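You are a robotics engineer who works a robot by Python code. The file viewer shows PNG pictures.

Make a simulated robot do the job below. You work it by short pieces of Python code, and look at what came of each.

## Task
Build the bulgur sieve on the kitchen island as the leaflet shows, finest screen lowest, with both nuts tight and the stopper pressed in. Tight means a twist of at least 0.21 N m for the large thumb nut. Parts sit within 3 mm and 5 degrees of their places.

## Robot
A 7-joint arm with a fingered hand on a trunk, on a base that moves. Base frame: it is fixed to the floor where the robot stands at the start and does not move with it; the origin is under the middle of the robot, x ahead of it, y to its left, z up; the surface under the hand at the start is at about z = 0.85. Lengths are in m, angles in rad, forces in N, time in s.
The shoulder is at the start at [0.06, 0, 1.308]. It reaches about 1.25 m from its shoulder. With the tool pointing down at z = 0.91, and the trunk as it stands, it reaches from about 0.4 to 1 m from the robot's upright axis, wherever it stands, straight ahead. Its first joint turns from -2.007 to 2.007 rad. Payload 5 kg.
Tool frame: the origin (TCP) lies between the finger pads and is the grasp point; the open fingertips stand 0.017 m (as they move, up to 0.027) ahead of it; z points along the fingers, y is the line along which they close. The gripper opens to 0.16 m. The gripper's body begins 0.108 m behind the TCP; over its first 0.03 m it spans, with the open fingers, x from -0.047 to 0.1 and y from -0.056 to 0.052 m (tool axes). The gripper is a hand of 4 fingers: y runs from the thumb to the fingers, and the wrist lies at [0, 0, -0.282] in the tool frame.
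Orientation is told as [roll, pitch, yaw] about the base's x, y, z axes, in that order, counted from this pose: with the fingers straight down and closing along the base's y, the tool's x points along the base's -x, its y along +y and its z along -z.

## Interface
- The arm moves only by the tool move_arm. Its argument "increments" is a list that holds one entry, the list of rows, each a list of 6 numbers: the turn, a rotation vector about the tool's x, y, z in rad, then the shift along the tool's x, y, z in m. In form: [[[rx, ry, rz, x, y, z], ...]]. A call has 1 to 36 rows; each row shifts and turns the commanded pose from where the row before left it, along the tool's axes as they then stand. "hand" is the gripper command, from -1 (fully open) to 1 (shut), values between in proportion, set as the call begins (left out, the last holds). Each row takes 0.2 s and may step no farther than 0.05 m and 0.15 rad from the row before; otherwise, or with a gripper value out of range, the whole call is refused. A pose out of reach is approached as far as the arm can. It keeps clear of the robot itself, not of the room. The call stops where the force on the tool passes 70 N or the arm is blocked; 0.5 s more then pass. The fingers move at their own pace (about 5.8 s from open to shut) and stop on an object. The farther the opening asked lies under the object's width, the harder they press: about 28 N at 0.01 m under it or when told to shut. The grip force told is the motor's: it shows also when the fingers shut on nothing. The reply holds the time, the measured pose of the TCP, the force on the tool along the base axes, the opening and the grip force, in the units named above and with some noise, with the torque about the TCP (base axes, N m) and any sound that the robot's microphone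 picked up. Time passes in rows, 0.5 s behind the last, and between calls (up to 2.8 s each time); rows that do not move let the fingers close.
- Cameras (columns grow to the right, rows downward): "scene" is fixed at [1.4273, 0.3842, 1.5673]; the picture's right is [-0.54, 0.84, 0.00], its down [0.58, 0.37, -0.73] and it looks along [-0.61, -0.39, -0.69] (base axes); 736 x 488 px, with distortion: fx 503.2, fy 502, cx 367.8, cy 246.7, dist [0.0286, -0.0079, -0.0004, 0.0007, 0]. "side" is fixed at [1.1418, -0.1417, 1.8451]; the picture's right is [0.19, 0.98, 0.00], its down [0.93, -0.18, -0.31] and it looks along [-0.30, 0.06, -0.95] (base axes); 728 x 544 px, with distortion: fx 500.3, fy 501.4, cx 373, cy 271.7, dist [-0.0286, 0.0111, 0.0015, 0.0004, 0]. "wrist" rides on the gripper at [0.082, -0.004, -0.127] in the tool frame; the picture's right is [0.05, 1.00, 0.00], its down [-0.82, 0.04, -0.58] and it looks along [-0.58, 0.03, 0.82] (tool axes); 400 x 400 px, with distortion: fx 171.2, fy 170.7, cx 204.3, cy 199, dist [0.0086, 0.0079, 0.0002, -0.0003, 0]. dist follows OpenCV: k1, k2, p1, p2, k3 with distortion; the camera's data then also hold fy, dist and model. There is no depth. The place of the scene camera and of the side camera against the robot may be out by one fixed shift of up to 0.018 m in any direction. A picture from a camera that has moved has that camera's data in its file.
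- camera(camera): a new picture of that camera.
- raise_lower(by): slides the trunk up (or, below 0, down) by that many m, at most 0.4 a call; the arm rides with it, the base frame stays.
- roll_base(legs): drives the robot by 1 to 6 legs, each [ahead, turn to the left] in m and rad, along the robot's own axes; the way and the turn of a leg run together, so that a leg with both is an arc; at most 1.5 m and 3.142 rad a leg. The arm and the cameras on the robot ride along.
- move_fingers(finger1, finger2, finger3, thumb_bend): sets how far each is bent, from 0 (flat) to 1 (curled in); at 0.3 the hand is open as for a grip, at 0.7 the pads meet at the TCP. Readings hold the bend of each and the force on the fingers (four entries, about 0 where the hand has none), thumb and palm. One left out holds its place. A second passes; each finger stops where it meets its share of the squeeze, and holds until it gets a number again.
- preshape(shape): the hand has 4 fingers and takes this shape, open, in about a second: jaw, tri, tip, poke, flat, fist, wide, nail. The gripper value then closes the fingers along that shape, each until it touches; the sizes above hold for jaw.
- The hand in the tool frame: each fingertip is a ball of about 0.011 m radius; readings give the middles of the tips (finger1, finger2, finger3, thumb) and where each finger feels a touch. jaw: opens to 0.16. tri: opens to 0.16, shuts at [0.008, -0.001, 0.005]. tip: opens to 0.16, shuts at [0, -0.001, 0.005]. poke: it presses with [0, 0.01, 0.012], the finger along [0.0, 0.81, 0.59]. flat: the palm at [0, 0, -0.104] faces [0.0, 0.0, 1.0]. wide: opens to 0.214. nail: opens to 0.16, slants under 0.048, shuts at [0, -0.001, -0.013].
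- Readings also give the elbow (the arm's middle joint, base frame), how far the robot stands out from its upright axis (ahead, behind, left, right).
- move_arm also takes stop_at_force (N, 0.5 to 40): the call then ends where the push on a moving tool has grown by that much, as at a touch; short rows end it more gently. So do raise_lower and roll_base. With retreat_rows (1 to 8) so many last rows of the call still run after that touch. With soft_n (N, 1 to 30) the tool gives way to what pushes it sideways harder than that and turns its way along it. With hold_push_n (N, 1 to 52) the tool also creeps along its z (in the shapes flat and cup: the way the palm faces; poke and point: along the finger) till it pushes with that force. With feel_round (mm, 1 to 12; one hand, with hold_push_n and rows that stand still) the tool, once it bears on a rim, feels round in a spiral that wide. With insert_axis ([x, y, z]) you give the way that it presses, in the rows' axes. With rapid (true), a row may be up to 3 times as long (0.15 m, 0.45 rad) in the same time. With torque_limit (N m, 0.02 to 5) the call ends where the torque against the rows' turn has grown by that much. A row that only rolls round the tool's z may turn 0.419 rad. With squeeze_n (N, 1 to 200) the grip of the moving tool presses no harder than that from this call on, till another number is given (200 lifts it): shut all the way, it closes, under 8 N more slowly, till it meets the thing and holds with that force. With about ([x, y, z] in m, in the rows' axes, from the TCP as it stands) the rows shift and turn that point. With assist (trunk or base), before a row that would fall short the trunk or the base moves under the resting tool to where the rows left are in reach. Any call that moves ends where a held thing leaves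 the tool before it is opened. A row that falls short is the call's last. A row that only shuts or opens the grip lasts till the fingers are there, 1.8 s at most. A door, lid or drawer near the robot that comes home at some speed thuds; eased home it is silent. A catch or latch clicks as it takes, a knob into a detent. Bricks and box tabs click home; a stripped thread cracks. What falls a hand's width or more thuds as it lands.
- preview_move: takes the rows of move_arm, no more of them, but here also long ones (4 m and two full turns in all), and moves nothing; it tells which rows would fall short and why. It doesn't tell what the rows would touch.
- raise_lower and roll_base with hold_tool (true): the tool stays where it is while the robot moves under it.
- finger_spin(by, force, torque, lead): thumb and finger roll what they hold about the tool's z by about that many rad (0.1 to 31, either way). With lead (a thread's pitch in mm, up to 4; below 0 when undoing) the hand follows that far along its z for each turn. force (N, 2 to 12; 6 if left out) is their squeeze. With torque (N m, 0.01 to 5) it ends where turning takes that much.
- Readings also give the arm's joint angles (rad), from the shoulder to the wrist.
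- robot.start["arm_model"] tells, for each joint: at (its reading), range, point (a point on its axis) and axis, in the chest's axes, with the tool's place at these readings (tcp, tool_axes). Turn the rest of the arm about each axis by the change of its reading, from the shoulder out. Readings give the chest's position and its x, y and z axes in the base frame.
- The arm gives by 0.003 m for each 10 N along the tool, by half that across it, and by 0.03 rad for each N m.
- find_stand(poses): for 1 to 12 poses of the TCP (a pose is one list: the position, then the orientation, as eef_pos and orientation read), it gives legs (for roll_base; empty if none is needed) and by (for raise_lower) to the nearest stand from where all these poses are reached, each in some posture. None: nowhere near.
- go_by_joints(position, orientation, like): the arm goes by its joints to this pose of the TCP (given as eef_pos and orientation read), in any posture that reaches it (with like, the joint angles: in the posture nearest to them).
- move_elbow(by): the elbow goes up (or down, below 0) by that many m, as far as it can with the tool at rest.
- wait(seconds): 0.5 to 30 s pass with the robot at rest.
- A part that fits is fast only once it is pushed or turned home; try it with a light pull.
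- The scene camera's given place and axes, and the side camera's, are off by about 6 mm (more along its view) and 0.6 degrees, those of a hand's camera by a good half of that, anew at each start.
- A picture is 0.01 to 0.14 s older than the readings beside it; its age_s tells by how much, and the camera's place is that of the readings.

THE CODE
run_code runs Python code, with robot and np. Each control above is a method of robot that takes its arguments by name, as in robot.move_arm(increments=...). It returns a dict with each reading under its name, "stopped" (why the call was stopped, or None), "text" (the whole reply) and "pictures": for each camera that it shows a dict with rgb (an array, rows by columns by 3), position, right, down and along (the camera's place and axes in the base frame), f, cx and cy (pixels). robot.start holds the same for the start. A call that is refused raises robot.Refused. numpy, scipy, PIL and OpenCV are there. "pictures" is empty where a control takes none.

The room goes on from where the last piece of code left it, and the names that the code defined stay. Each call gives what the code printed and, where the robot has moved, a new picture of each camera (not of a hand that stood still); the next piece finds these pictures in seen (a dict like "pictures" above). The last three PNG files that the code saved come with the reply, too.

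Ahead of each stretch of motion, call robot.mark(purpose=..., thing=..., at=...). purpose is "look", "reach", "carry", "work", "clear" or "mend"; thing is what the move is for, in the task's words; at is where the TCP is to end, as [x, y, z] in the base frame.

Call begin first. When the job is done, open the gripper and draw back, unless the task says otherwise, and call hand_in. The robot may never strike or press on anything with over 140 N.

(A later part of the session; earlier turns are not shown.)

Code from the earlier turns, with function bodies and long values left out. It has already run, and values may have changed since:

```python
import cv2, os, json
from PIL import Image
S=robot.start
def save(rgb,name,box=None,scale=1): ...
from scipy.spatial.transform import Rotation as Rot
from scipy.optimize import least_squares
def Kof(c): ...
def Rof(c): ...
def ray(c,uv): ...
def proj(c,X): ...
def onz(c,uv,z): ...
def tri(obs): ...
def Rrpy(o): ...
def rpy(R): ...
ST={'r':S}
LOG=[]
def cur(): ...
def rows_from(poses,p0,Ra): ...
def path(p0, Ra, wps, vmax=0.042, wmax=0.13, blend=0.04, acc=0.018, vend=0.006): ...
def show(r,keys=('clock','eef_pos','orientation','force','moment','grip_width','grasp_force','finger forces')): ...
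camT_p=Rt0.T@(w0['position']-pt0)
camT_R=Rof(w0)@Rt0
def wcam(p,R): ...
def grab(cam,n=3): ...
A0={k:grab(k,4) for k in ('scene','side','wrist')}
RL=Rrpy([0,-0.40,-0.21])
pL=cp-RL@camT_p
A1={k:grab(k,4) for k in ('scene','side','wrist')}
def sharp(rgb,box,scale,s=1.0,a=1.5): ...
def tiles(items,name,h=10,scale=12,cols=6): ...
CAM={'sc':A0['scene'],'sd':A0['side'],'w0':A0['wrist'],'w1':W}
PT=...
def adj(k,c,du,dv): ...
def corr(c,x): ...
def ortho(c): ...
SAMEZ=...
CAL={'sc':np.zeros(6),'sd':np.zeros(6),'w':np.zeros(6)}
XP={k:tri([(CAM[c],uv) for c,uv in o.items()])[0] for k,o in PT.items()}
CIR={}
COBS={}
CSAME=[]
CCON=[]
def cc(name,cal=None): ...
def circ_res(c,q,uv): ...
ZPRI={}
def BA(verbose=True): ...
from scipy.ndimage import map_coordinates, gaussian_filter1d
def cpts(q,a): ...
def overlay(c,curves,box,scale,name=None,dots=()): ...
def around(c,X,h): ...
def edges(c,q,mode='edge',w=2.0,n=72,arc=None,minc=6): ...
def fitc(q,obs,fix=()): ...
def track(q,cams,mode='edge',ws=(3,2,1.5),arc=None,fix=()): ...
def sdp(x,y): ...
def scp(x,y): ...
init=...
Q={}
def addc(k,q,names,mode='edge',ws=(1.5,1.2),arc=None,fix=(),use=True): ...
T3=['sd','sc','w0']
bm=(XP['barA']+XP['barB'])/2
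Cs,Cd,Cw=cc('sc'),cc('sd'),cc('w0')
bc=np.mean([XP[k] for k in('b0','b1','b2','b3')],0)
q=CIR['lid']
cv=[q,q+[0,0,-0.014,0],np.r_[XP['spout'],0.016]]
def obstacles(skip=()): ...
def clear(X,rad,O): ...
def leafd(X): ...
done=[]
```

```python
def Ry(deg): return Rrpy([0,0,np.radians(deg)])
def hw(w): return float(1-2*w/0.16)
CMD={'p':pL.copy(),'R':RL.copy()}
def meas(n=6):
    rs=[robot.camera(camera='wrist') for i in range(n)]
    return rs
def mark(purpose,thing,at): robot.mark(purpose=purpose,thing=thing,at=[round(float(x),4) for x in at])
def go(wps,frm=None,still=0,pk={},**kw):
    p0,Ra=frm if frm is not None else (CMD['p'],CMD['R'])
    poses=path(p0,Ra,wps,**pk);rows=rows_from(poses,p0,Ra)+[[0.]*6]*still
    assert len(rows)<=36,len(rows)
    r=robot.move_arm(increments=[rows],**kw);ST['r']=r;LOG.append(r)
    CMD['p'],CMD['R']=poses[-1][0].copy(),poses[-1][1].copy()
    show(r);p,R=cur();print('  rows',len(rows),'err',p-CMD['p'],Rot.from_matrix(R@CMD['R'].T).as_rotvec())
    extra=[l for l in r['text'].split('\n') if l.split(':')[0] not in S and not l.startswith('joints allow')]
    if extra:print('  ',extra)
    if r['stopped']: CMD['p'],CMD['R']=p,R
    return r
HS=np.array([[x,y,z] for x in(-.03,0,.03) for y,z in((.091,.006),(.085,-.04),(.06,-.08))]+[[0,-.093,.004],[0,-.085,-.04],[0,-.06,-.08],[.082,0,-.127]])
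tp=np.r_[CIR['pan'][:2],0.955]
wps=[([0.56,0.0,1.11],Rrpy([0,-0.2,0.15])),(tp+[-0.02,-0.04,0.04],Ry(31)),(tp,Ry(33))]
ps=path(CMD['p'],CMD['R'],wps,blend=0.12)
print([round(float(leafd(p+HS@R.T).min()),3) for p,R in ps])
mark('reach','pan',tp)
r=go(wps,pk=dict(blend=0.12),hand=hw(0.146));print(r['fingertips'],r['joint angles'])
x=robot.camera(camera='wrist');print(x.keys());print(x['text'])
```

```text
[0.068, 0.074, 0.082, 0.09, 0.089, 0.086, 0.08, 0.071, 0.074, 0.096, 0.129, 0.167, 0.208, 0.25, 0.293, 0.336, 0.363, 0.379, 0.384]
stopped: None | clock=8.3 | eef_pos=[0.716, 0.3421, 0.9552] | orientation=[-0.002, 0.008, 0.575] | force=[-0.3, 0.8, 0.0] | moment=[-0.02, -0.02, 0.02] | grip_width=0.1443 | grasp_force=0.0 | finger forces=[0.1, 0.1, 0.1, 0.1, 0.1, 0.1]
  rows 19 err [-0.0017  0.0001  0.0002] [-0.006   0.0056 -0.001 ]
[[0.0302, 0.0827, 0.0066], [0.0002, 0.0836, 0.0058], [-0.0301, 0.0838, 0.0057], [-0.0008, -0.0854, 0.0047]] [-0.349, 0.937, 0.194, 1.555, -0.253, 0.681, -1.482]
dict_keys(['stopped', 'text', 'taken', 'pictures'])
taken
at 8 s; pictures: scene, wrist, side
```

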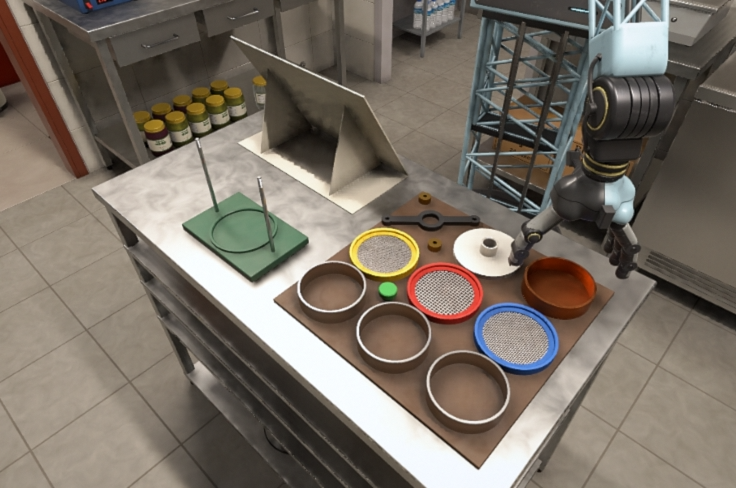

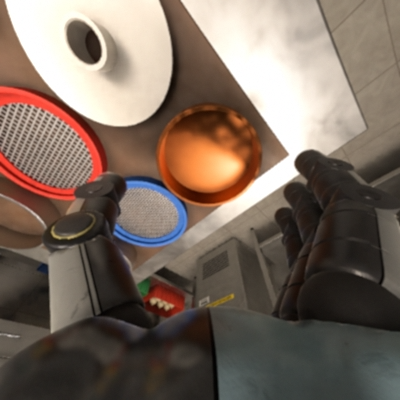

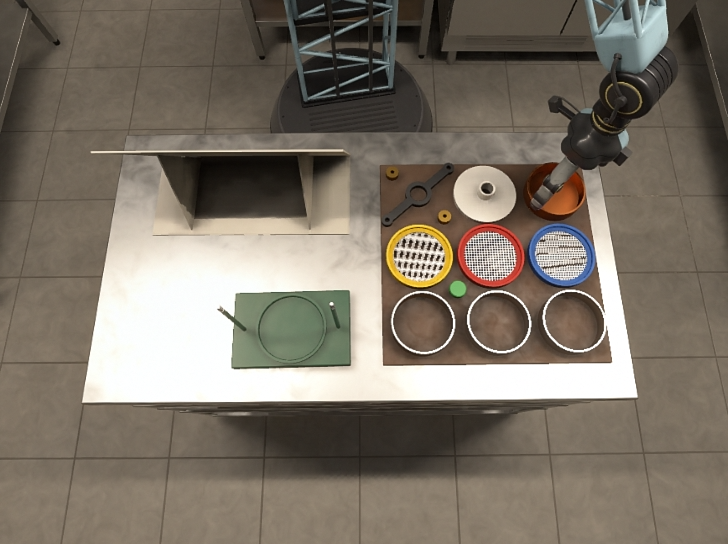

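```python
cs=[robot.camera(camera='wrist')['pictures']['wrist'] for i in range(4)]
for c in cs: print(c['position'],c['along'])
p,R=cur();print(wcam(p,R)['position'],wcam(p,R)['along'])
CAM['w2']=ortho(grab('wrist',4));B={k:ortho(grab(k,3)) for k in('scene','side')}
def fx(c,k): return corr(c,CAL[k])
c=cc('w2')
overlay(c,[CIR[k] for k in('pan','lid','spi','red','blu','ringB')]+[XP['mat1'],XP['tab1']],(0,0,400,270),4,'a.png')
def tb(pts): return p+np.array(pts)@R.T
cv=[tb([[x,0,-.127] for x in np.arange(-.1,.101,.01)]),tb([[.082,y,-.127] for y in np.arange(-.05,.051,.01)]),tb([[0,0,z] for z in np.arange(-.28,.001,.01)]),tb(r['fingertips'])]
Image.fromarray(np.hstack([overlay(fx(B['side'],'sd'),cv,(520,70,660,230),6),overlay(fx(B['scene'],'sc'),cv,(500,130,650,290),6)])).save('b.png')
```

```text
[0.6517 0.2938 1.0811] [ 0.4637  0.3354 -0.82  ]
[0.6517 0.2938 1.0811] [ 0.4637  0.3354 -0.82  ]
[0.6517 0.2938 1.0811] [ 0.4637  0.3354 -0.82  ]
[0.6517 0.2938 1.0811] [ 0.4637  0.3354 -0.82  ]
[0.6501 0.2951 1.0822] [ 0.4629  0.3322 -0.8218]
at 8 s; pictures: a.png, b.png
```

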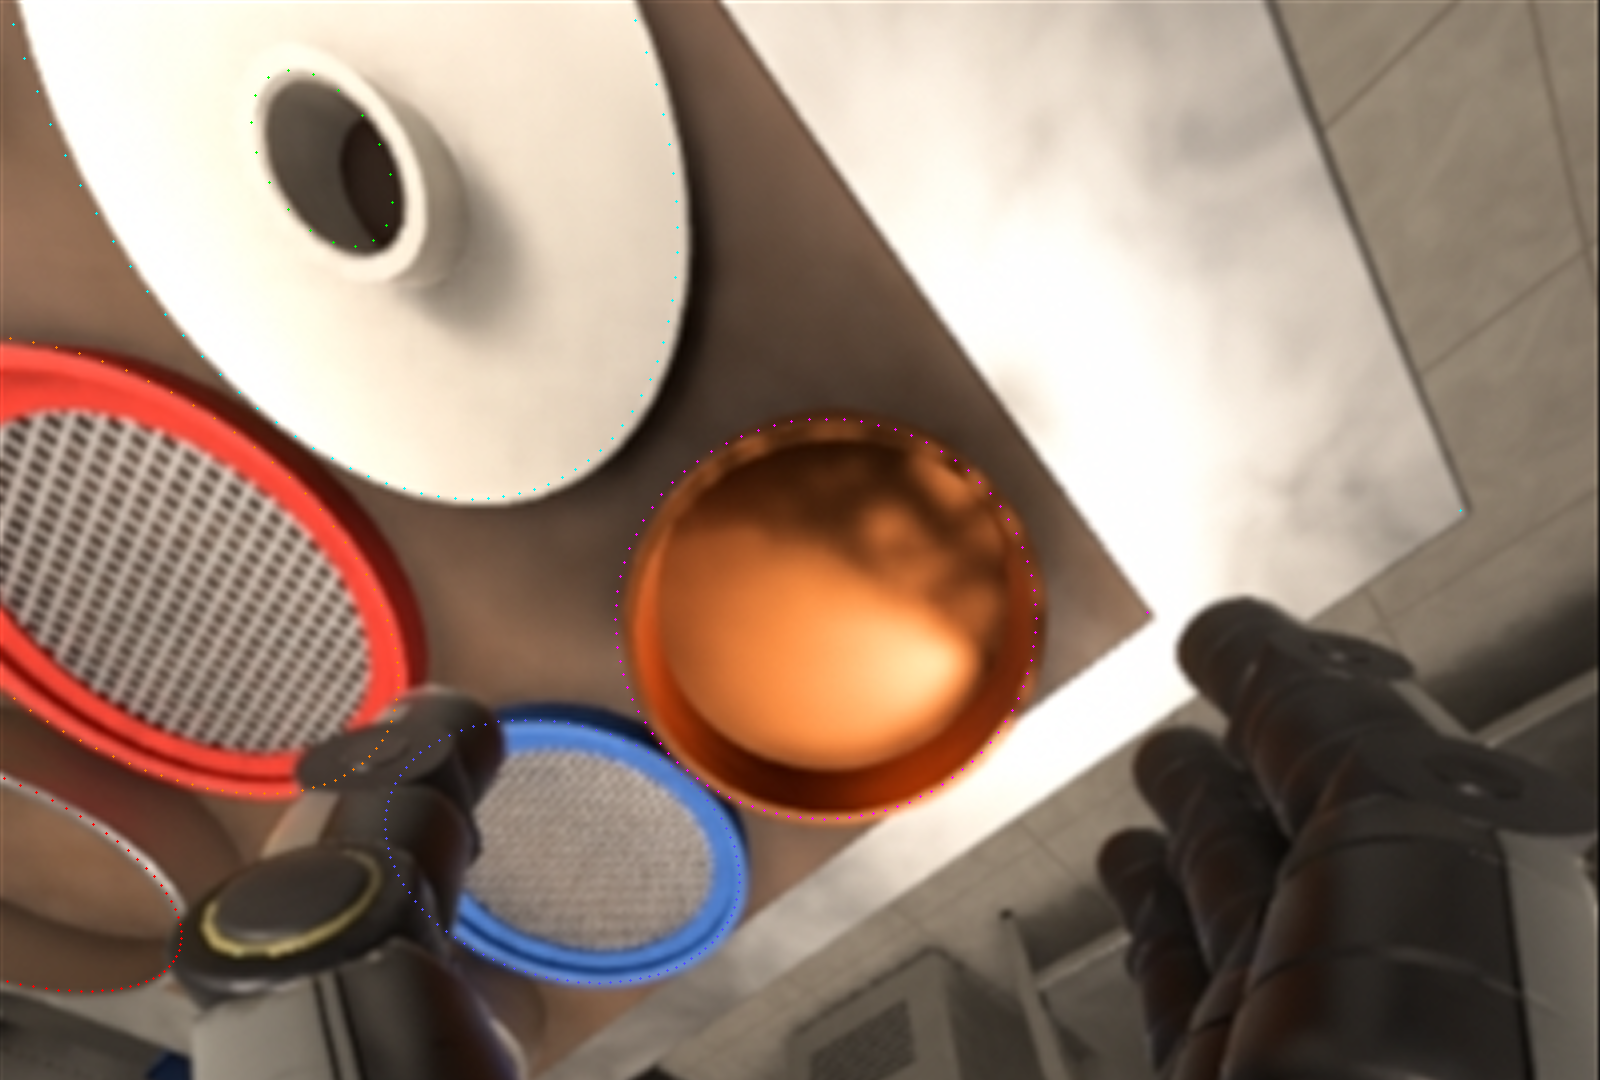

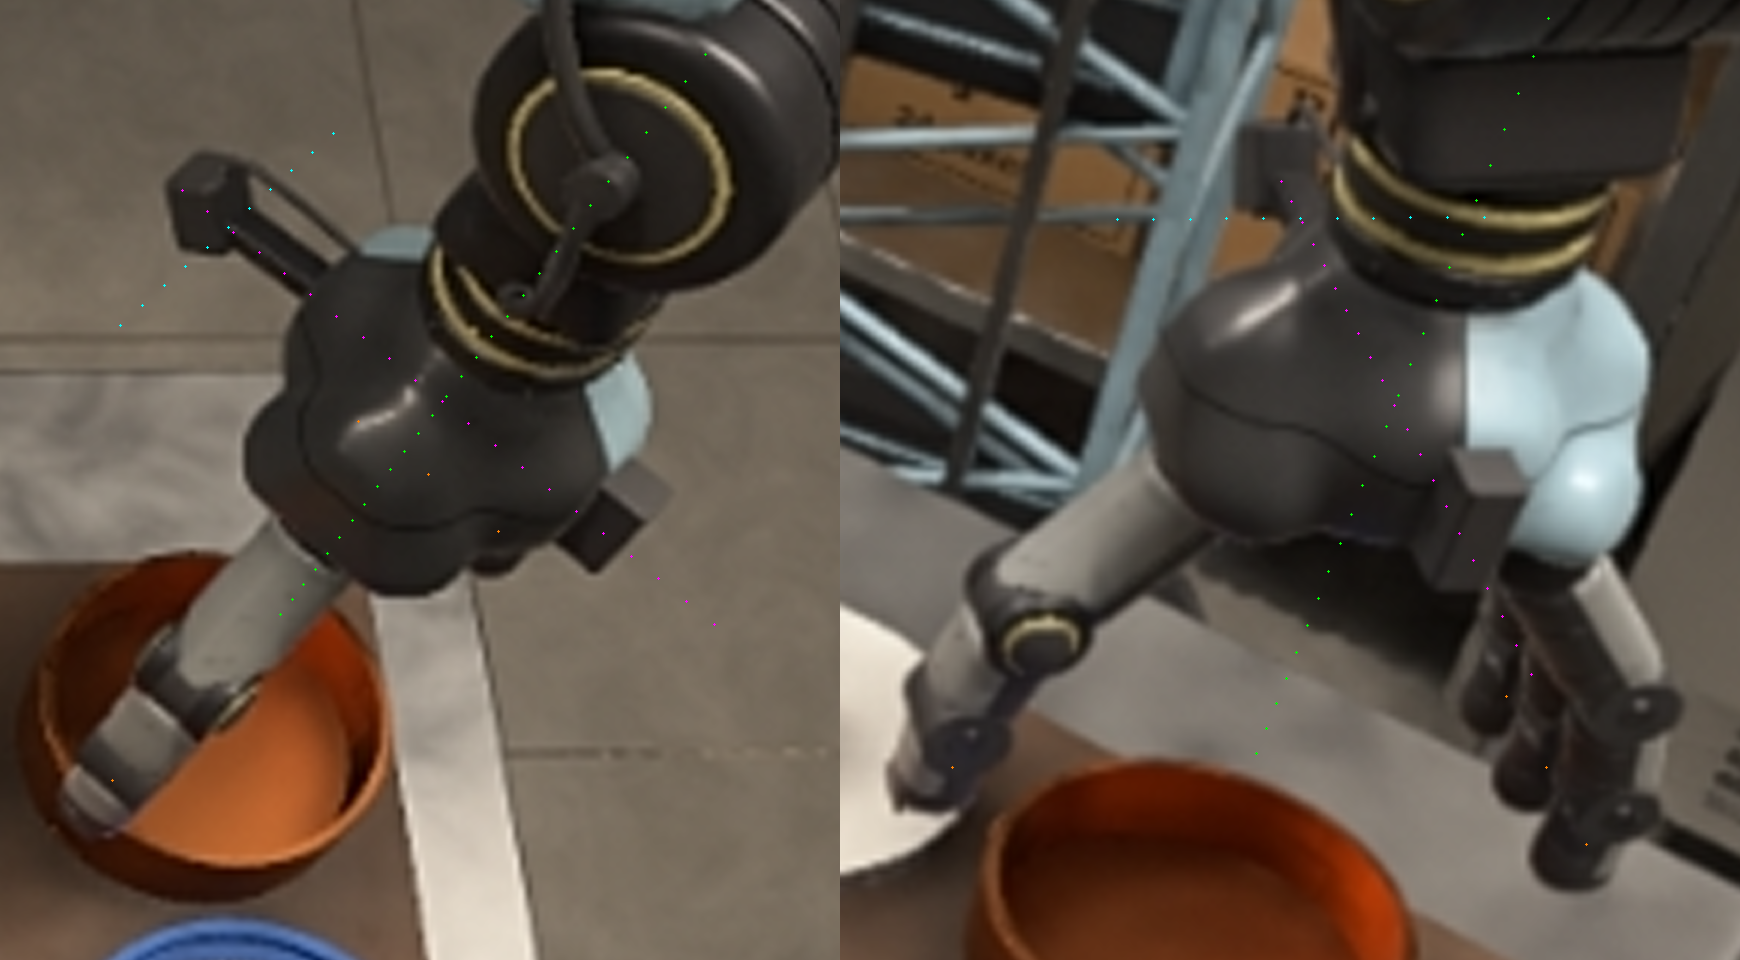

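```python
print(r['pictures'].keys(), r['pictures']['wrist']['position'] if 'wrist' in r['pictures'] else None)
def addview(name,specs,ws=(4,2.5,1.5)):
    # align the view to the known circles, then store its edge points
    c0=cc(name);x=np.zeros(6)
    for w in ws:
        c=corr(c0,x);E={k:edges(c,CIR[k],m,w,n=96,arc=a,minc=8) for k,(m,a) in specs.items()}
        E={k:v[~masked(name,v)] for k,v in E.items() if len(v)};E={k:v for k,v in E.items() if len(v)>3}
        f=lambda x:np.concatenate([circ_res(corr(c0,x),CIR[k],v) for k,v in E.items()]+[x/([0.004]*3+[0.006]*3)])
        x=least_squares(f,x,x_scale=0.001,loss='soft_l1',f_scale=0.4).x
    c=corr(c0,x)
    for k,v in E.items():
        e=circ_res(c,CIR[k],v);v=v[np.abs(e)<1.0]
        if len(v)>5: COBS.setdefault(k,{})[name]=v
    print(name,x,{k:len(COBS.get(k,{}).get(name,[])) for k in E});return c
def masked(name,uv):
    g=CAM[name]['rgb'].astype(float);m=((g.max(2)<75)&(g.max(2)-g.min(2)<18)).astype(np.uint8);m[:140]=0
    m=cv2.dilate(cv2.morphologyEx(m,cv2.MORPH_OPEN,np.ones((5,5))),np.ones((9,9)))
    return m[np.clip(uv[:,1].round().astype(int),0,399),np.clip(uv[:,0].round().astype(int),0,399)]>0
c=addview('w2',{'lid':('edge',None),'spi':('edge',None),'red':('edge',(80,280)),'blu':('edge',(80,280)),'pan':('edge',(60,300)),'ringB':('ridge',None)})
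PT['mat1']['w2']=(289,154.2);PT['tab1']['w2']=(368.2,127.8)
BA()
overlay(cc('w2'),[CIR[k] for k in('pan','lid','spi','red','blu','ringB')],(0,0,400,270),4,'a.png',dots=[v['w2'] for v in COBS.values() if 'w2' in v]);
```

```text
dict_keys([]) None
w2 [-0.007  -0.0042 -0.0042 -0.0237  0.0165  0.0145] {'lid': 50, 'spi': 96, 'red': 20, 'blu': 24, 'pan': 29, 'ringB': 19}
cost 147.15554089110515 2057
sc [ 0.0109 -0.0068  0.0037 -0.0085 -0.0055  0.0037] [0.0033 0.0037 0.0027 0.0019 0.0023 0.002 ]
sd [ 0.0055 -0.0093  0.0059  0.0007 -0.0008 -0.0093] [0.0034 0.0034 0.0034 0.0023 0.0022 0.0025]
w [-0.0041 -0.0045 -0.005  -0.0114  0.0018  0.004 ] [0.0016 0.0023 0.0028 0.0027 0.0021 0.0024]
w0 [ 0.0002 -0.0001  0.      0.0016  0.0002 -0.0021] [0.0004 0.0004 0.0004 0.0013 0.0009 0.0013]
w1 [-0.0001 -0.0001  0.      0.0002 -0.0001  0.0002] [0.0004 0.0004 0.0004 0.001  0.001  0.001 ]
w2 [-0.0002  0.0001 -0.0001 -0.0029 -0.      0.0018] [0.0004 0.0004 0.0004 0.0019 0.0009 0.0013]
nut1 [0.6047 0.008  0.8719] [0.0015 0.0018 0.0035] {'sd': [0.0, 0.2], 'sc': [0.1, -0.1], 'w0': [-0.2, 0.2], 'w1': [0.0, -0.1]}
nut2 [0.7272 0.097  0.8719] [0.0016 0.0019 0.0035] {'sd': [0.1, -0.1], 'sc': [0.2, -0.1], 'w0': [0.1, -0.1], 'w1': [-0.2, 0.1]}
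barA [ 0.7132 -0.0248  0.869 ] [0.0017 0.002  0.0035] {'sd': [-0.0, 0.1], 'sc': [0.1, 0.0], 'w0': [0.0, -0.1]}
barB [0.6146 0.1319 0.869 ] [0.0015 0.0018 0.0035] {'sd': [-0.2, -0.0], 'sc': [0.1, -0.1], 'w0': [0.1, 0.1]}
stop [0.8899 0.0851 0.8784] [0.0018 0.0021 0.0036] {'sd': [-0.1, -0.2], 'sc': [-0.1, 0.1], 'w0': [0.2, 0.1]}
spout [0.6891 0.1952 0.8902] [0.0015 0.0018 0.0036] {'sd': [-0.2, -0.1], 'sc': [0.2, 0.1], 'w0': [-0.0, 0.1]}
mat0 [ 0.5747 -0.014   0.8547] [0.0015 0.0019 0.0035] {'sd': [-0.3, 0.7], 'w0': [-0.5, 0.2], 'w1': [0.6, 0.1]}
mat1 [0.6514 0.4318 0.8549] [0.0015 0.0017 0.0035] {'sd': [-0.1, -0.2], 'sc': [0.4, 0.3], 'w0': [0.8, 0.3], 'w2': [-0.7, -0.8]}
mat2 [1.0863 0.3542 0.8548] [0.0021 0.0023 0.0035] {'sd': [-0.2, 0.4], 'sc': [0.2, -0.1]}
mat3 [ 1.0077 -0.0895  0.8548] [0.0021 0.0025 0.0035] {'sd': [-0.0, 0.2], 'sc': [0.1, -0.1]}
tab1 [0.5709 0.4914 0.8457] [0.0015 0.0017 0.0036] {'sd': [0.3, -0.5], 'sc': [0.2, -0.4], 'w0': [0.7, 0.0], 'w2': [-1.6, -0.4]}
tab3 [ 0.9735 -0.6795  0.8457] [0.0031 0.0034 0.0036] {'sd': [0.1, 0.2], 'sc': [0.1, -0.3]}
lfTL [ 0.6067 -0.5163  1.1152] [0.0024 0.0025 0.0032] {'sd': [0.2, 0.1], 'sc': [-0.2, -0.5], 'w1': [-0.0, -0.2]}
lfTR [ 0.6822 -0.1002  1.1151] [0.002  0.0021 0.0032] {'sd': [0.1, -0.0], 'sc': [-0.1, -0.0]}
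lfF1 [ 0.7235 -0.108   0.8523] [0.002  0.0022 0.0037] {'sd': [0.1, -0.2], 'sc': [-0.2, 0.1]}
lfF2 [ 0.6479 -0.5239  0.8523] [0.0026 0.0029 0.0037] {'sd': [0.0, -0.1], 'sc': [-0.1, 0.1]}
lfBR [ 0.5339 -0.0733  0.8523] [0.0015 0.0019 0.0035] {'sd': [0.7, -0.8], 'sc': [0.2, 0.0], 'w1': [-0.5, 0.0]}
rod1 [ 0.8929 -0.3444  1.0495] [0.0024 0.0026 0.0034] {'sd': [-0.2, -0.2], 'sc': [0.0, 0.8]}
rod2 [ 0.9201 -0.163   1.0493] [0.0021 0.0025 0.0034] {'sd': [-0.1, -0.2], 'sc': [0.1, 0.2], 'w0': [-0.2, 0.7]}
b0 [ 0.8153 -0.3565  0.8688] [0.0023 0.0026 0.0035] {'sd': [-0.1, -0.2], 'sc': [-0.1, 0.3]}
b1 [ 0.8509 -0.1289  0.8687] [0.002  0.0023 0.0035] {'sd': [-0.1, 0.0], 'sc': [0.3, -0.1], 'w0': [-0.1, 0.5]}
b2 [ 0.9973 -0.152   0.8689] [0.0022 0.0025 0.0035] {'sd': [-0.1, -0.3], 'sc': [-0.1, 0.4]}
b3 [ 0.9621 -0.3792  0.8688] [0.0025 0.0028 0.0035] {'sd': [0.1, 0.1], 'sc': [0.1, -0.2]}
ringA [0.9459 0.0004 0.8902 0.06  ] [0.0019 0.0022 0.0034 0.0002] {'sd': 0.1, 'sc': 0.14}
ringB [0.9717 0.1461 0.8904 0.0601] [0.0018 0.0021 0.0034 0.0002] {'sd': 0.18, 'sc': 0.12, 'w0': 0.25, 'w2': 0.35}
ringC [0.9971 0.2917 0.8902 0.0601] [0.0019 0.0021 0.0034 0.0002] {'sd': 0.18, 'sc': 0.14, 'w0': 0.28}
yel [0.8052 0.025  0.8739 0.0687] [0.0017 0.002  0.0034 0.0003] {'sd': 0.13, 'sc': 0.12}
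red [0.8318 0.1706 0.8745 0.0689] [0.0016 0.0019 0.0034 0.0003] {'sd': 0.31, 'sc': 0.32, 'w0': 0.13, 'w2': 0.36}
blu [0.8559 0.3162 0.8734 0.0686] [0.0017 0.0019 0.0034 0.0003] {'sd': 0.36, 'sc': 0.12, 'w0': 0.48, 'w2': 0.79}
lid [0.6901 0.1954 0.8683 0.068 ] [0.0014 0.0017 0.0035 0.0003] {'sd': 0.15, 'sc': 0.14, 'w0': 0.18, 'w2': 0.19}
pan [0.715  0.3409 0.8885 0.0622] [0.0015 0.0017 0.0035 0.0003] {'sd': 0.45, 'sc': 0.44, 'w0': 0.34, 'w2': 0.44}
stopc [0.8901 0.0853 0.879  0.0166] [0.0017 0.0021 0.0034 0.0002] {'sd': 0.22, 'sc': 0.24, 'w0': 0.25}
nut2c [0.7274 0.0967 0.8711 0.0137] [0.0015 0.0019 0.0035 0.0002] {'sd': 0.12, 'sc': 0.28, 'w0': 0.13}
spi [0.6896 0.1955 0.891  0.0128] [0.0014 0.0017 0.0034 0.0001] {'sd': 0.17, 'sc': 0.2, 'w0': 0.33, 'w2': 0.21}
at 8 s; pictures: a.png
```

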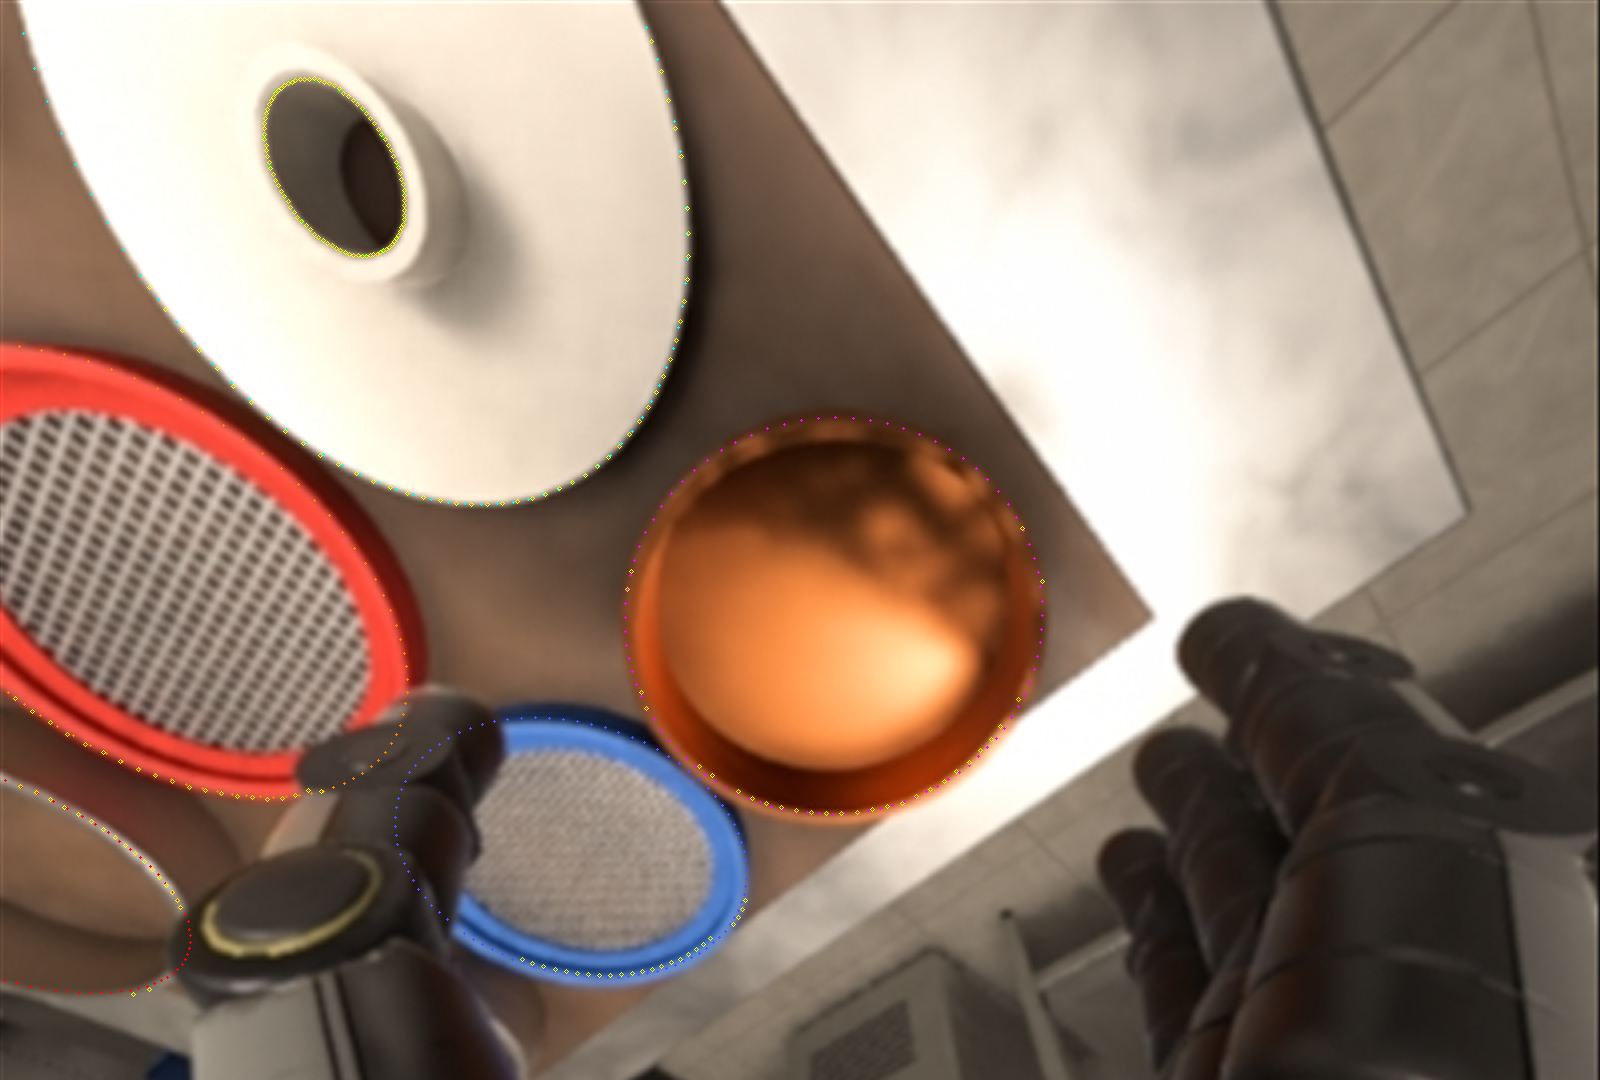

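```python
camT_R=np.linalg.svd(camT_R)[0]@np.linalg.svd(camT_R)[2]
def tcp_of(c):
    R=Rof(c).T@camT_R;return c['position']-R@camT_p,R
for k in('w0','w1','w2'):
    p_,R_=tcp_of(CAM[k]);print(k,p_,rpy(R_))
print(pL,rpy(RL),CMD['p'],rpy(CMD['R']), tcp_of(ortho(dict(seen['wrist'])))[0])
def edges(c,q,mode='edge',w=2.0,n=72,arc=None,minc=6):
    a=np.linspace(0,2*np.pi,n,endpoint=False)
    if arc is not None:
        a0=np.arctan2(c['position'][1]-q[1],c['position'][0]-q[0])
        a=a0+np.radians(np.linspace(arc[0],arc[1],n//2))
    X=cpts(q,a);ok=((X-c['position'])@c['along'])/np.linalg.norm(X-c['position'],axis=1)>0.4;a=a[ok]
    if not len(a): return np.zeros((0,2))
    p=proj(c,cpts(q,a));t=proj(c,cpts(q,a+1e-3))-p;t/=np.linalg.norm(t,axis=1)[:,None];nn=np.c_[t[:,1],-t[:,0]]
    po=proj(c,cpts(np.array(q)+[0,0,0,1e-3],a))-p;nn*=np.sign((nn*po).sum(1))[:,None]
    s=np.arange(-w-3,w+3.01,0.1);out=[];img=c['rgb'].astype(np.float32);H,Wd=img.shape[:2]
    xy=(p[:,None,:]+s[None,:,None]*nn[:,None,:])
    V=np.stack([map_coordinates(img[...,k],[xy[...,1],xy[...,0]],order=3,mode='nearest') for k in range(3)],-1)
    for i in range(len(a)):
        if not(3<p[i,0]<Wd-4 and 3<p[i,1]<H-4):continue
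        v=V[i]
        if isinstance(mode,str):
            if mode=='edge': g=np.linalg.norm(gaussian_filter1d(v,5,axis=0,order=1),axis=1)*10
            elif mode=='ridge': g=-gaussian_filter1d(v.mean(1),9,order=2)*100
            elif mode=='dark': g=gaussian_filter1d(v.mean(1),7,order=2)*100
        else: g=-gaussian_filter1d(v@np.array(mode,float),5,order=1)*10
        m=np.abs(s)<=w;gg=np.where(m,g,-1e9);j=gg.argmax()
        if abs(s[j])<w-0.11 and g[j]>minc: out.append(p[i]+s[j]*nn[i])
    return np.array(out).reshape(-1,2)
MD={'yel':(0.5,0.8,-0.6),'red':(1,0,-0.2),'blu':(-0.3,0.3,1),'pan':(1,0,-0.8),'lid':(.3,.4,.3),'spi':(-.3,-.4,-.3),'stopc':(0,1,0),'nut2c':(.6,.6,-.4),'nut1c':(.6,.6,-.4),'ringA':'ridge','ringB':'ridge','ringC':'ridge'}
ARC={'yel':(75,285),'red':(75,285),'blu':(75,285),'pan':(75,285)}
def reobs(k,names,w=2.0):
    for n_ in names:
        c=cc(n_);v=edges(c,CIR[k],MD[k],w,n=96,arc=ARC.get(k),minc=6)
        if n_[0]=='w' and len(v): v=v[~masked(n_,v)]
        if len(v)>5: COBS.setdefault(k,{})[n_]=v
        else: COBS.setdefault(k,{}).pop(n_,None)
import inspect
def BA(verbose=True,only=None):
    for k in CAM:
        if k[0]=='w' and k not in CAL: CAL[k]=np.zeros(6)
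    ck=list(CAL);pk=list(PT);qk=[k for k in CIR if COBS.get(k)]
    x0=np.concatenate([CAL[k] for k in ck]+[XP[k] for k in pk]+[CIR[k] for k in qk])
    def un(x):
        cal={k:x[6*i:6*i+6] for i,k in enumerate(ck)};o=6*len(ck)
        xp={k:x[o+3*i:o+3*i+3] for i,k in enumerate(pk)};o+=3*len(pk)
        q={k:x[o+4*i:o+4*i+4] for i,k in enumerate(qk)}
        return cal,xp,q
    ic,ip,iq=un(np.arange(len(x0)))
    def cidx(cn): return np.r_[ic['w'],ic[cn]] if cn[0]=='w' else ic[cn[:2]]
    def cam(cn,x): return corr(corr(CAM[cn],x[ic['w']]),x[ic[cn]]) if cn[0]=='w' else corr(CAM[cn],x[ic[cn[:2]]])
    Bk=[]
    for k in pk:
        for cn,uv in PT[k].items(): Bk.append((np.r_[cidx(cn),ip[k]],lambda x,k=k,cn=cn,uv=uv:(proj(cam(cn,x),x[ip[k]])[0]-uv)/0.4))
    for k in qk:
        for cn,uv in COBS[k].items():
            def f(x,k=k,cn=cn,uv=uv):
                e=circ_res(cam(cn,x),x[iq[k]],uv)/0.35;return e/(1+(e/2)**2)**0.25*np.sqrt(min(1,8/len(uv)))
            Bk.append((np.r_[cidx(cn),iq[k]],f))
    for g in SAMEZ:
        i=np.array([ip[k][2] for k in g]);Bk.append((i,lambda x,i=i:(x[i]-x[i].mean())/0.0003))
    for g in CSAME:
        for j in(2,3):
            i=np.array([iq[k][j] for k in g]);Bk.append((i,lambda x,i=i:(x[i]-x[i].mean())/0.0002))
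    al={**ip,**iq}
    for a,b in CCON:
        i,j=al[a][:2],al[b][:2];Bk.append((np.r_[i,j],lambda x,i=i,j=j:(x[i]-x[j])/0.0002))
    for (k,j),(z,s) in ZPRI.items():
        i=al[k][j:j+1];Bk.append((i,lambda x,i=i,z=z,s=s:(x[i]-z)/s))
    for k in ck:
        s=np.array([0.012]*3+[0.01]*3 if k in('sc','sd') else [0.0025]*3+[0.005]*3 if k=='w' else [0.0005]*3+[0.0015]*3)
        Bk.append((ic[k],lambda x,i=ic[k],s=s:x[i]/s))
    x=x0.copy()
    for it in range(5):
        H=np.zeros((len(x),len(x)));g=np.zeros(len(x));cost=0
        for idx,f in Bk:
            e=f(x);J=np.zeros((len(e),len(idx)))
            for j,i in enumerate(idx):
                x[i]+=1e-6;J[:,j]=(f(x)-e)/1e-6;x[i]-=1e-6
            H[np.ix_(idx,idx)]+=J.T@J;g[idx]+=J.T@e;cost+=e@e/2
        dx=-np.linalg.solve(H,g);x+=dx
        if np.abs(dx).max()<3e-5:break
    cal,xp,q=un(x);CAL.update(cal);XP.update(xp);CIR.update(q)
    scal,sxp,sq=un(np.sqrt(np.diag(np.linalg.inv(H))))
    print('cost',round(cost,1),it)
    if verbose:
        for k in ck:
            if only is None or k in only: print(k,CAL[k],scal[k])
        for k in pk:
            if only is None or k in only: print(k,XP[k],sxp[k],{c:np.round(proj(cc(c),XP[k])[0]-uv,1).tolist() for c,uv in PT[k].items()})
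        for k in qk:
            if only is None or k in only: print(k,CIR[k],sq[k],{c:round(float(np.sqrt(np.mean(circ_res(cc(c),CIR[k],uv)**2))),2) for c,uv in COBS[k].items()})
for k in('red','blu','pan'): COBS[k].pop('w2',None)
CCON[:]=[('lid','spi')]
BA(False)
for w in(2.0,1.3):
    for k in('red','blu','pan','lid','spi','ringB'): reobs(k,['w2'],w)
    for k in('red','blu','pan'): reobs(k,['sd','sc','w0'],min(w,1.5))
    reobs('yel',['sd','sc'],1.3)
    BA(w<2)
overlay(cc('w2'),[CIR[k] for k in('pan','lid','spi','red','blu','ringB')]+[tb(r['fingertips'])],(0,0,400,270),4,'a.png',dots=[v['w2'] for v in COBS.values() if 'w2' in v]);
```

```text
w0 [0.6862 0.269  1.1824] [ 0.001 -0.001 -0.001]
w1 [ 0.5352 -0.2874  1.1001] [-0.0001 -0.3977 -0.2052]
w2 [0.7177 0.3413 0.9543] [0.0005 0.005  0.5754]
[ 0.5341 -0.2841  1.0976] [ 0.   -0.4  -0.21] [0.7177 0.342  0.955 ] [0.    0.    0.576] [0.7177 0.3413 0.9543]
cost 66.1 2
cost 78.4 2
cost 76.6 1
sc [ 0.0147 -0.0025  0.0057 -0.005  -0.0056  0.0003] [0.0029 0.0029 0.0026 0.0018 0.0021 0.0017]
sd [ 0.0092 -0.0089  0.0094  0.0025 -0.0006 -0.0111] [0.0031 0.0029 0.0029 0.0021 0.002  0.0022]
w [-0.0014 -0.0011 -0.0029  0.0002  0.0021  0.003 ] [0.0015 0.0017 0.0019 0.0022 0.0019 0.002 ]
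w0 [ 0.0002  0.0002 -0.0002 -0.0005  0.0003 -0.0017] [0.0005 0.0005 0.0004 0.0013 0.0012 0.0012]
w1 [ 0.0001  0.     -0.0002 -0.0001  0.0012  0.0011] [0.0005 0.0005 0.0005 0.0014 0.0013 0.0013]
w2 [-0.0003 -0.0003  0.0003  0.0006 -0.0014  0.0009] [0.0005 0.0005 0.0004 0.0013 0.0013 0.0012]
nut1 [0.6045 0.0111 0.8726] [0.0014 0.0016 0.0024] {'sd': [-0.1, 0.2], 'sc': [-0.0, 0.1], 'w0': [0.0, 0.0], 'w1': [0.1, -0.1]}
nut2 [0.7266 0.1001 0.8725] [0.0015 0.0017 0.0024] {'sd': [-0.1, 0.0], 'sc': [-0.0, -0.0], 'w0': [0.0, -0.2], 'w1': [0.1, 0.3]}
barA [ 0.713  -0.021   0.8701] [0.0016 0.0018 0.0025] {'sd': [0.0, 0.1], 'sc': [0.0, -0.1], 'w0': [0.0, -0.0]}
barB [0.6144 0.1349 0.8701] [0.0014 0.0016 0.0025] {'sd': [-0.2, -0.0], 'sc': [0.1, -0.0], 'w0': [0.1, 0.1]}
stop [0.8886 0.0889 0.8783] [0.0017 0.0019 0.0025] {'sd': [-0.1, -0.2], 'sc': [-0.1, 0.1], 'w0': [0.2, 0.2]}
spout [0.6887 0.1982 0.8915] [0.0015 0.0016 0.0025] {'sd': [-0.1, -0.0], 'sc': [0.1, 0.0], 'w0': [-0.0, 0.1]}
mat0 [ 0.5744 -0.0109  0.8554] [0.0014 0.0016 0.0024] {'sd': [-0.5, 0.6], 'w0': [-0.2, 0.1], 'w1': [0.5, -0.0]}
mat1 [0.6504 0.4334 0.8556] [0.0015 0.0015 0.0024] {'sd': [-0.5, -0.0], 'sc': [0.0, 0.5], 'w0': [0.5, 0.1], 'w2': [-0.1, -0.2]}
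mat2 [1.0842 0.3576 0.8554] [0.002  0.0021 0.0024] {'sd': [0.0, 0.4], 'sc': [0.2, -0.2]}
mat3 [ 1.0066 -0.0846  0.8554] [0.002  0.0022 0.0024] {'sd': [0.2, 0.2], 'sc': [-0.0, -0.4]}
tab1 [0.5699 0.4931 0.8462] [0.0015 0.0016 0.0025] {'sd': [-0.0, -0.4], 'sc': [-0.0, 0.1], 'w0': [0.3, -0.3], 'w2': [-0.4, 0.0]}
tab3 [ 0.9736 -0.6725  0.8461] [0.0027 0.0031 0.0025] {'sd': [0.1, 0.2], 'sc': [0.1, -0.5]}
lfTL [ 0.6082 -0.5113  1.1149] [0.002  0.0023 0.0022] {'sd': [0.2, 0.2], 'sc': [-0.0, -0.4], 'w1': [-0.1, -0.1]}
lfTR [ 0.6825 -0.0966  1.1149] [0.0018 0.0019 0.0022] {'sd': [0.0, -0.0], 'sc': [-0.0, -0.1]}
lfF1 [ 0.7234 -0.1039  0.8533] [0.0019 0.0019 0.0027] {'sd': [0.1, -0.2], 'sc': [-0.2, 0.0]}
lfF2 [ 0.6489 -0.5183  0.8533] [0.0023 0.0026 0.0027] {'sd': [-0.0, -0.1], 'sc': [-0.0, 0.1]}
lfBR [ 0.5339 -0.0699  0.8532] [0.0014 0.0017 0.0024] {'sd': [0.6, -0.8], 'sc': [0.1, 0.2], 'w1': [-0.4, 0.1]}
rod1 [ 0.8926 -0.3398  1.0485] [0.0021 0.0024 0.0024] {'sd': [-0.3, -0.2], 'sc': [0.1, 0.7]}
rod2 [ 0.9197 -0.1583  1.0482] [0.0019 0.0022 0.0024] {'sd': [0.2, 0.0], 'sc': [0.2, 0.3], 'w0': [-0.5, 0.5]}
b0 [ 0.8149 -0.3517  0.8685] [0.002  0.0023 0.0025] {'sd': [-0.1, -0.2], 'sc': [-0.1, 0.4]}
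b1 [ 0.85   -0.1246  0.8684] [0.0018 0.002  0.0025] {'sd': [-0.2, 0.0], 'sc': [0.3, -0.1], 'w0': [-0.0, 0.4]}
b2 [ 0.9962 -0.1472  0.8685] [0.002  0.0022 0.0025] {'sd': [-0.1, -0.3], 'sc': [-0.1, 0.3]}
b3 [ 0.9615 -0.3738  0.8685] [0.0022 0.0025 0.0025] {'sd': [0.1, 0.2], 'sc': [0.0, -0.3]}
ringA [0.9445 0.0046 0.8896 0.0599] [0.0018 0.002  0.0024 0.0002] {'sd': 0.11, 'sc': 0.16}
ringB [0.9698 0.15   0.8896 0.06  ] [0.0018 0.0019 0.0023 0.0002] {'sd': 0.16, 'sc': 0.15, 'w0': 0.17, 'w2': 0.31}
ringC [0.995  0.2951 0.8895 0.0599] [0.0018 0.0019 0.0024 0.0002] {'sd': 0.16, 'sc': 0.12, 'w0': 0.18}
yel [0.8044 0.0289 0.8748 0.0683] [0.0016 0.0018 0.0024 0.0003] {'sd': 0.12, 'sc': 0.13}
red [0.8297 0.174  0.8748 0.0684] [0.0016 0.0017 0.0024 0.0002] {'sd': 0.11, 'sc': 0.24, 'w0': 0.21, 'w2': 0.1}
blu [0.8548 0.3192 0.8748 0.0682] [0.0016 0.0017 0.0024 0.0002] {'sd': 0.29, 'sc': 0.14, 'w0': 0.22, 'w2': 0.16}
lid [0.6892 0.1983 0.8697 0.0675] [0.0014 0.0015 0.0024 0.0002] {'sd': 0.12, 'sc': 0.11, 'w0': 0.1, 'w2': 0.15}
pan [0.715  0.3435 0.8919 0.0619] [0.0015 0.0015 0.0024 0.0003] {'sd': 0.28, 'sc': 0.5, 'w0': 0.36, 'w2': 0.33}
stopc [0.8888 0.0891 0.879  0.0165] [0.0017 0.0018 0.0024 0.0002] {'sd': 0.22, 'sc': 0.25, 'w0': 0.23}
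nut2c [0.7269 0.1001 0.8721 0.0137] [0.0014 0.0016 0.0024 0.0002] {'sd': 0.12, 'sc': 0.29, 'w0': 0.11}
spi [0.6891 0.1983 0.892  0.0128] [0.0014 0.0015 0.0023 0.0001] {'sd': 0.17, 'sc': 0.16, 'w0': 0.3, 'w2': 0.19}
at 8 s; pictures: a.png
```

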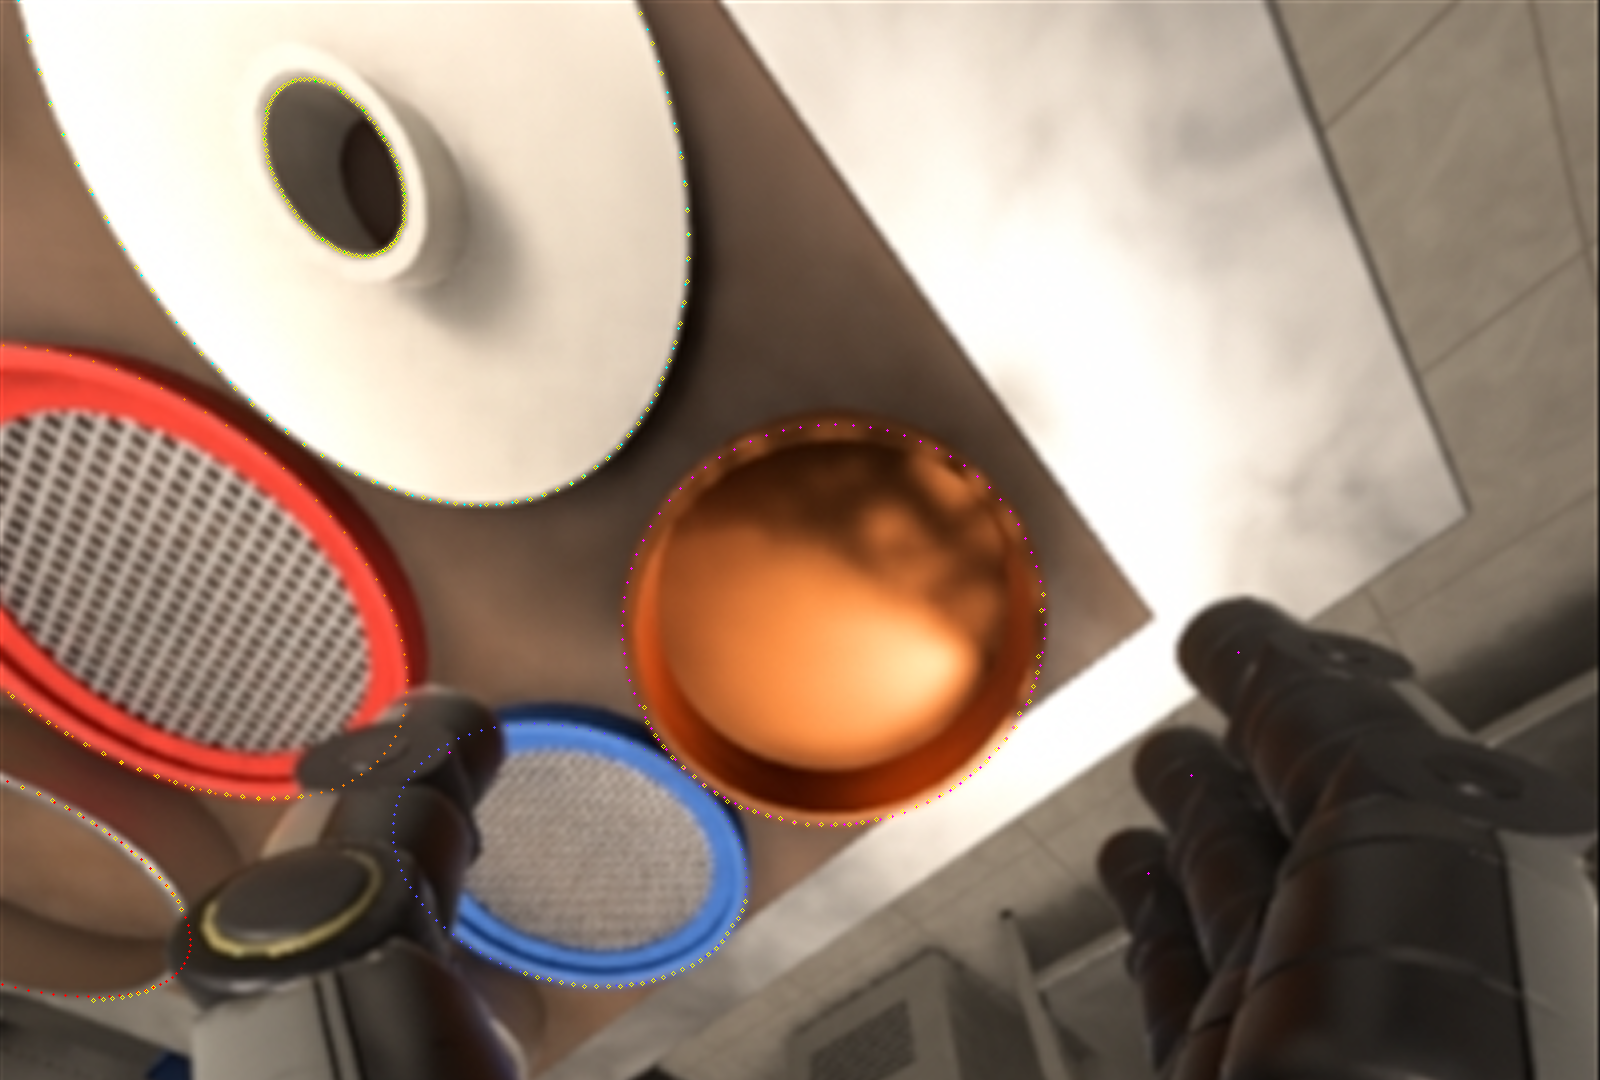

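```python
R=Ry(33);tp=np.r_[CIR['pan'][:2],0.885]+0.001*R[:,1]
mark('reach','pan',tp)
r=go([(tp,R)],pk=dict(vmax=0.025))
def grip(w=None,n=1,**kw):
    r=robot.move_arm(increments=[[[0.]*6]*n],hand=1.0 if w is None else hw(w),**kw);ST['r']=r;LOG.append(r);show(r);print('  tips',r['fingertips'],r['bend'])
    extra=[l for l in r['text'].split('\n') if l.split(':')[0] not in S and not l.startswith('joints allow')]
    if extra:print('  ',extra)
    return r
if not r['stopped'] and abs(r['force'][2])<4: r=grip(squeeze_n=15)
```

```text
stopped: None | clock=9.7 | eef_pos=[0.7146, 0.3428, 0.8847] | orientation=[-0.002, 0.005, 0.575] | force=[0.6, 0.5, -0.3] | moment=[0.01, 0.01, 0.0] | grip_width=0.1443 | grasp_force=0.0 | finger forces=[0.1, 0.0, 0.0, 0.0, 0.0, 0.1]
  rows 5 err [ 0.0002 -0.0016 -0.0003] [-0.0044  0.0031 -0.001 ]
stopped: None | clock=11.9 | eef_pos=[0.7146, 0.3429, 0.8845] | orientation=[0.0, 0.005, 0.575] | force=[0.9, -0.5, 0.5] | moment=[0.05, 0.05, 0.01] | grip_width=0.1102 | grasp_force=15.2 | finger forces=[5.9, 3.9, 5.2, 0.1, 15.4, 0.0]
  tips [[0.03, 0.0622, 0.0063], [0.0002, 0.0691, 0.007], [-0.0298, 0.0618, 0.0057], [-0.0007, -0.0722, 0.0043]] [0.44, 0.41, 0.44, 0.42]
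   ['mean force: [-0.2, 0.07, 0.03]', 'touch: [[0.0271, 0.0541, 0.0061], [0.0001, 0.0604, 0.0069], [-0.0255, 0.0546, 0.0053], [-0.0002, -0.0618, 0.0021]]']
at 12 s; pictures: scene, wrist, side
```

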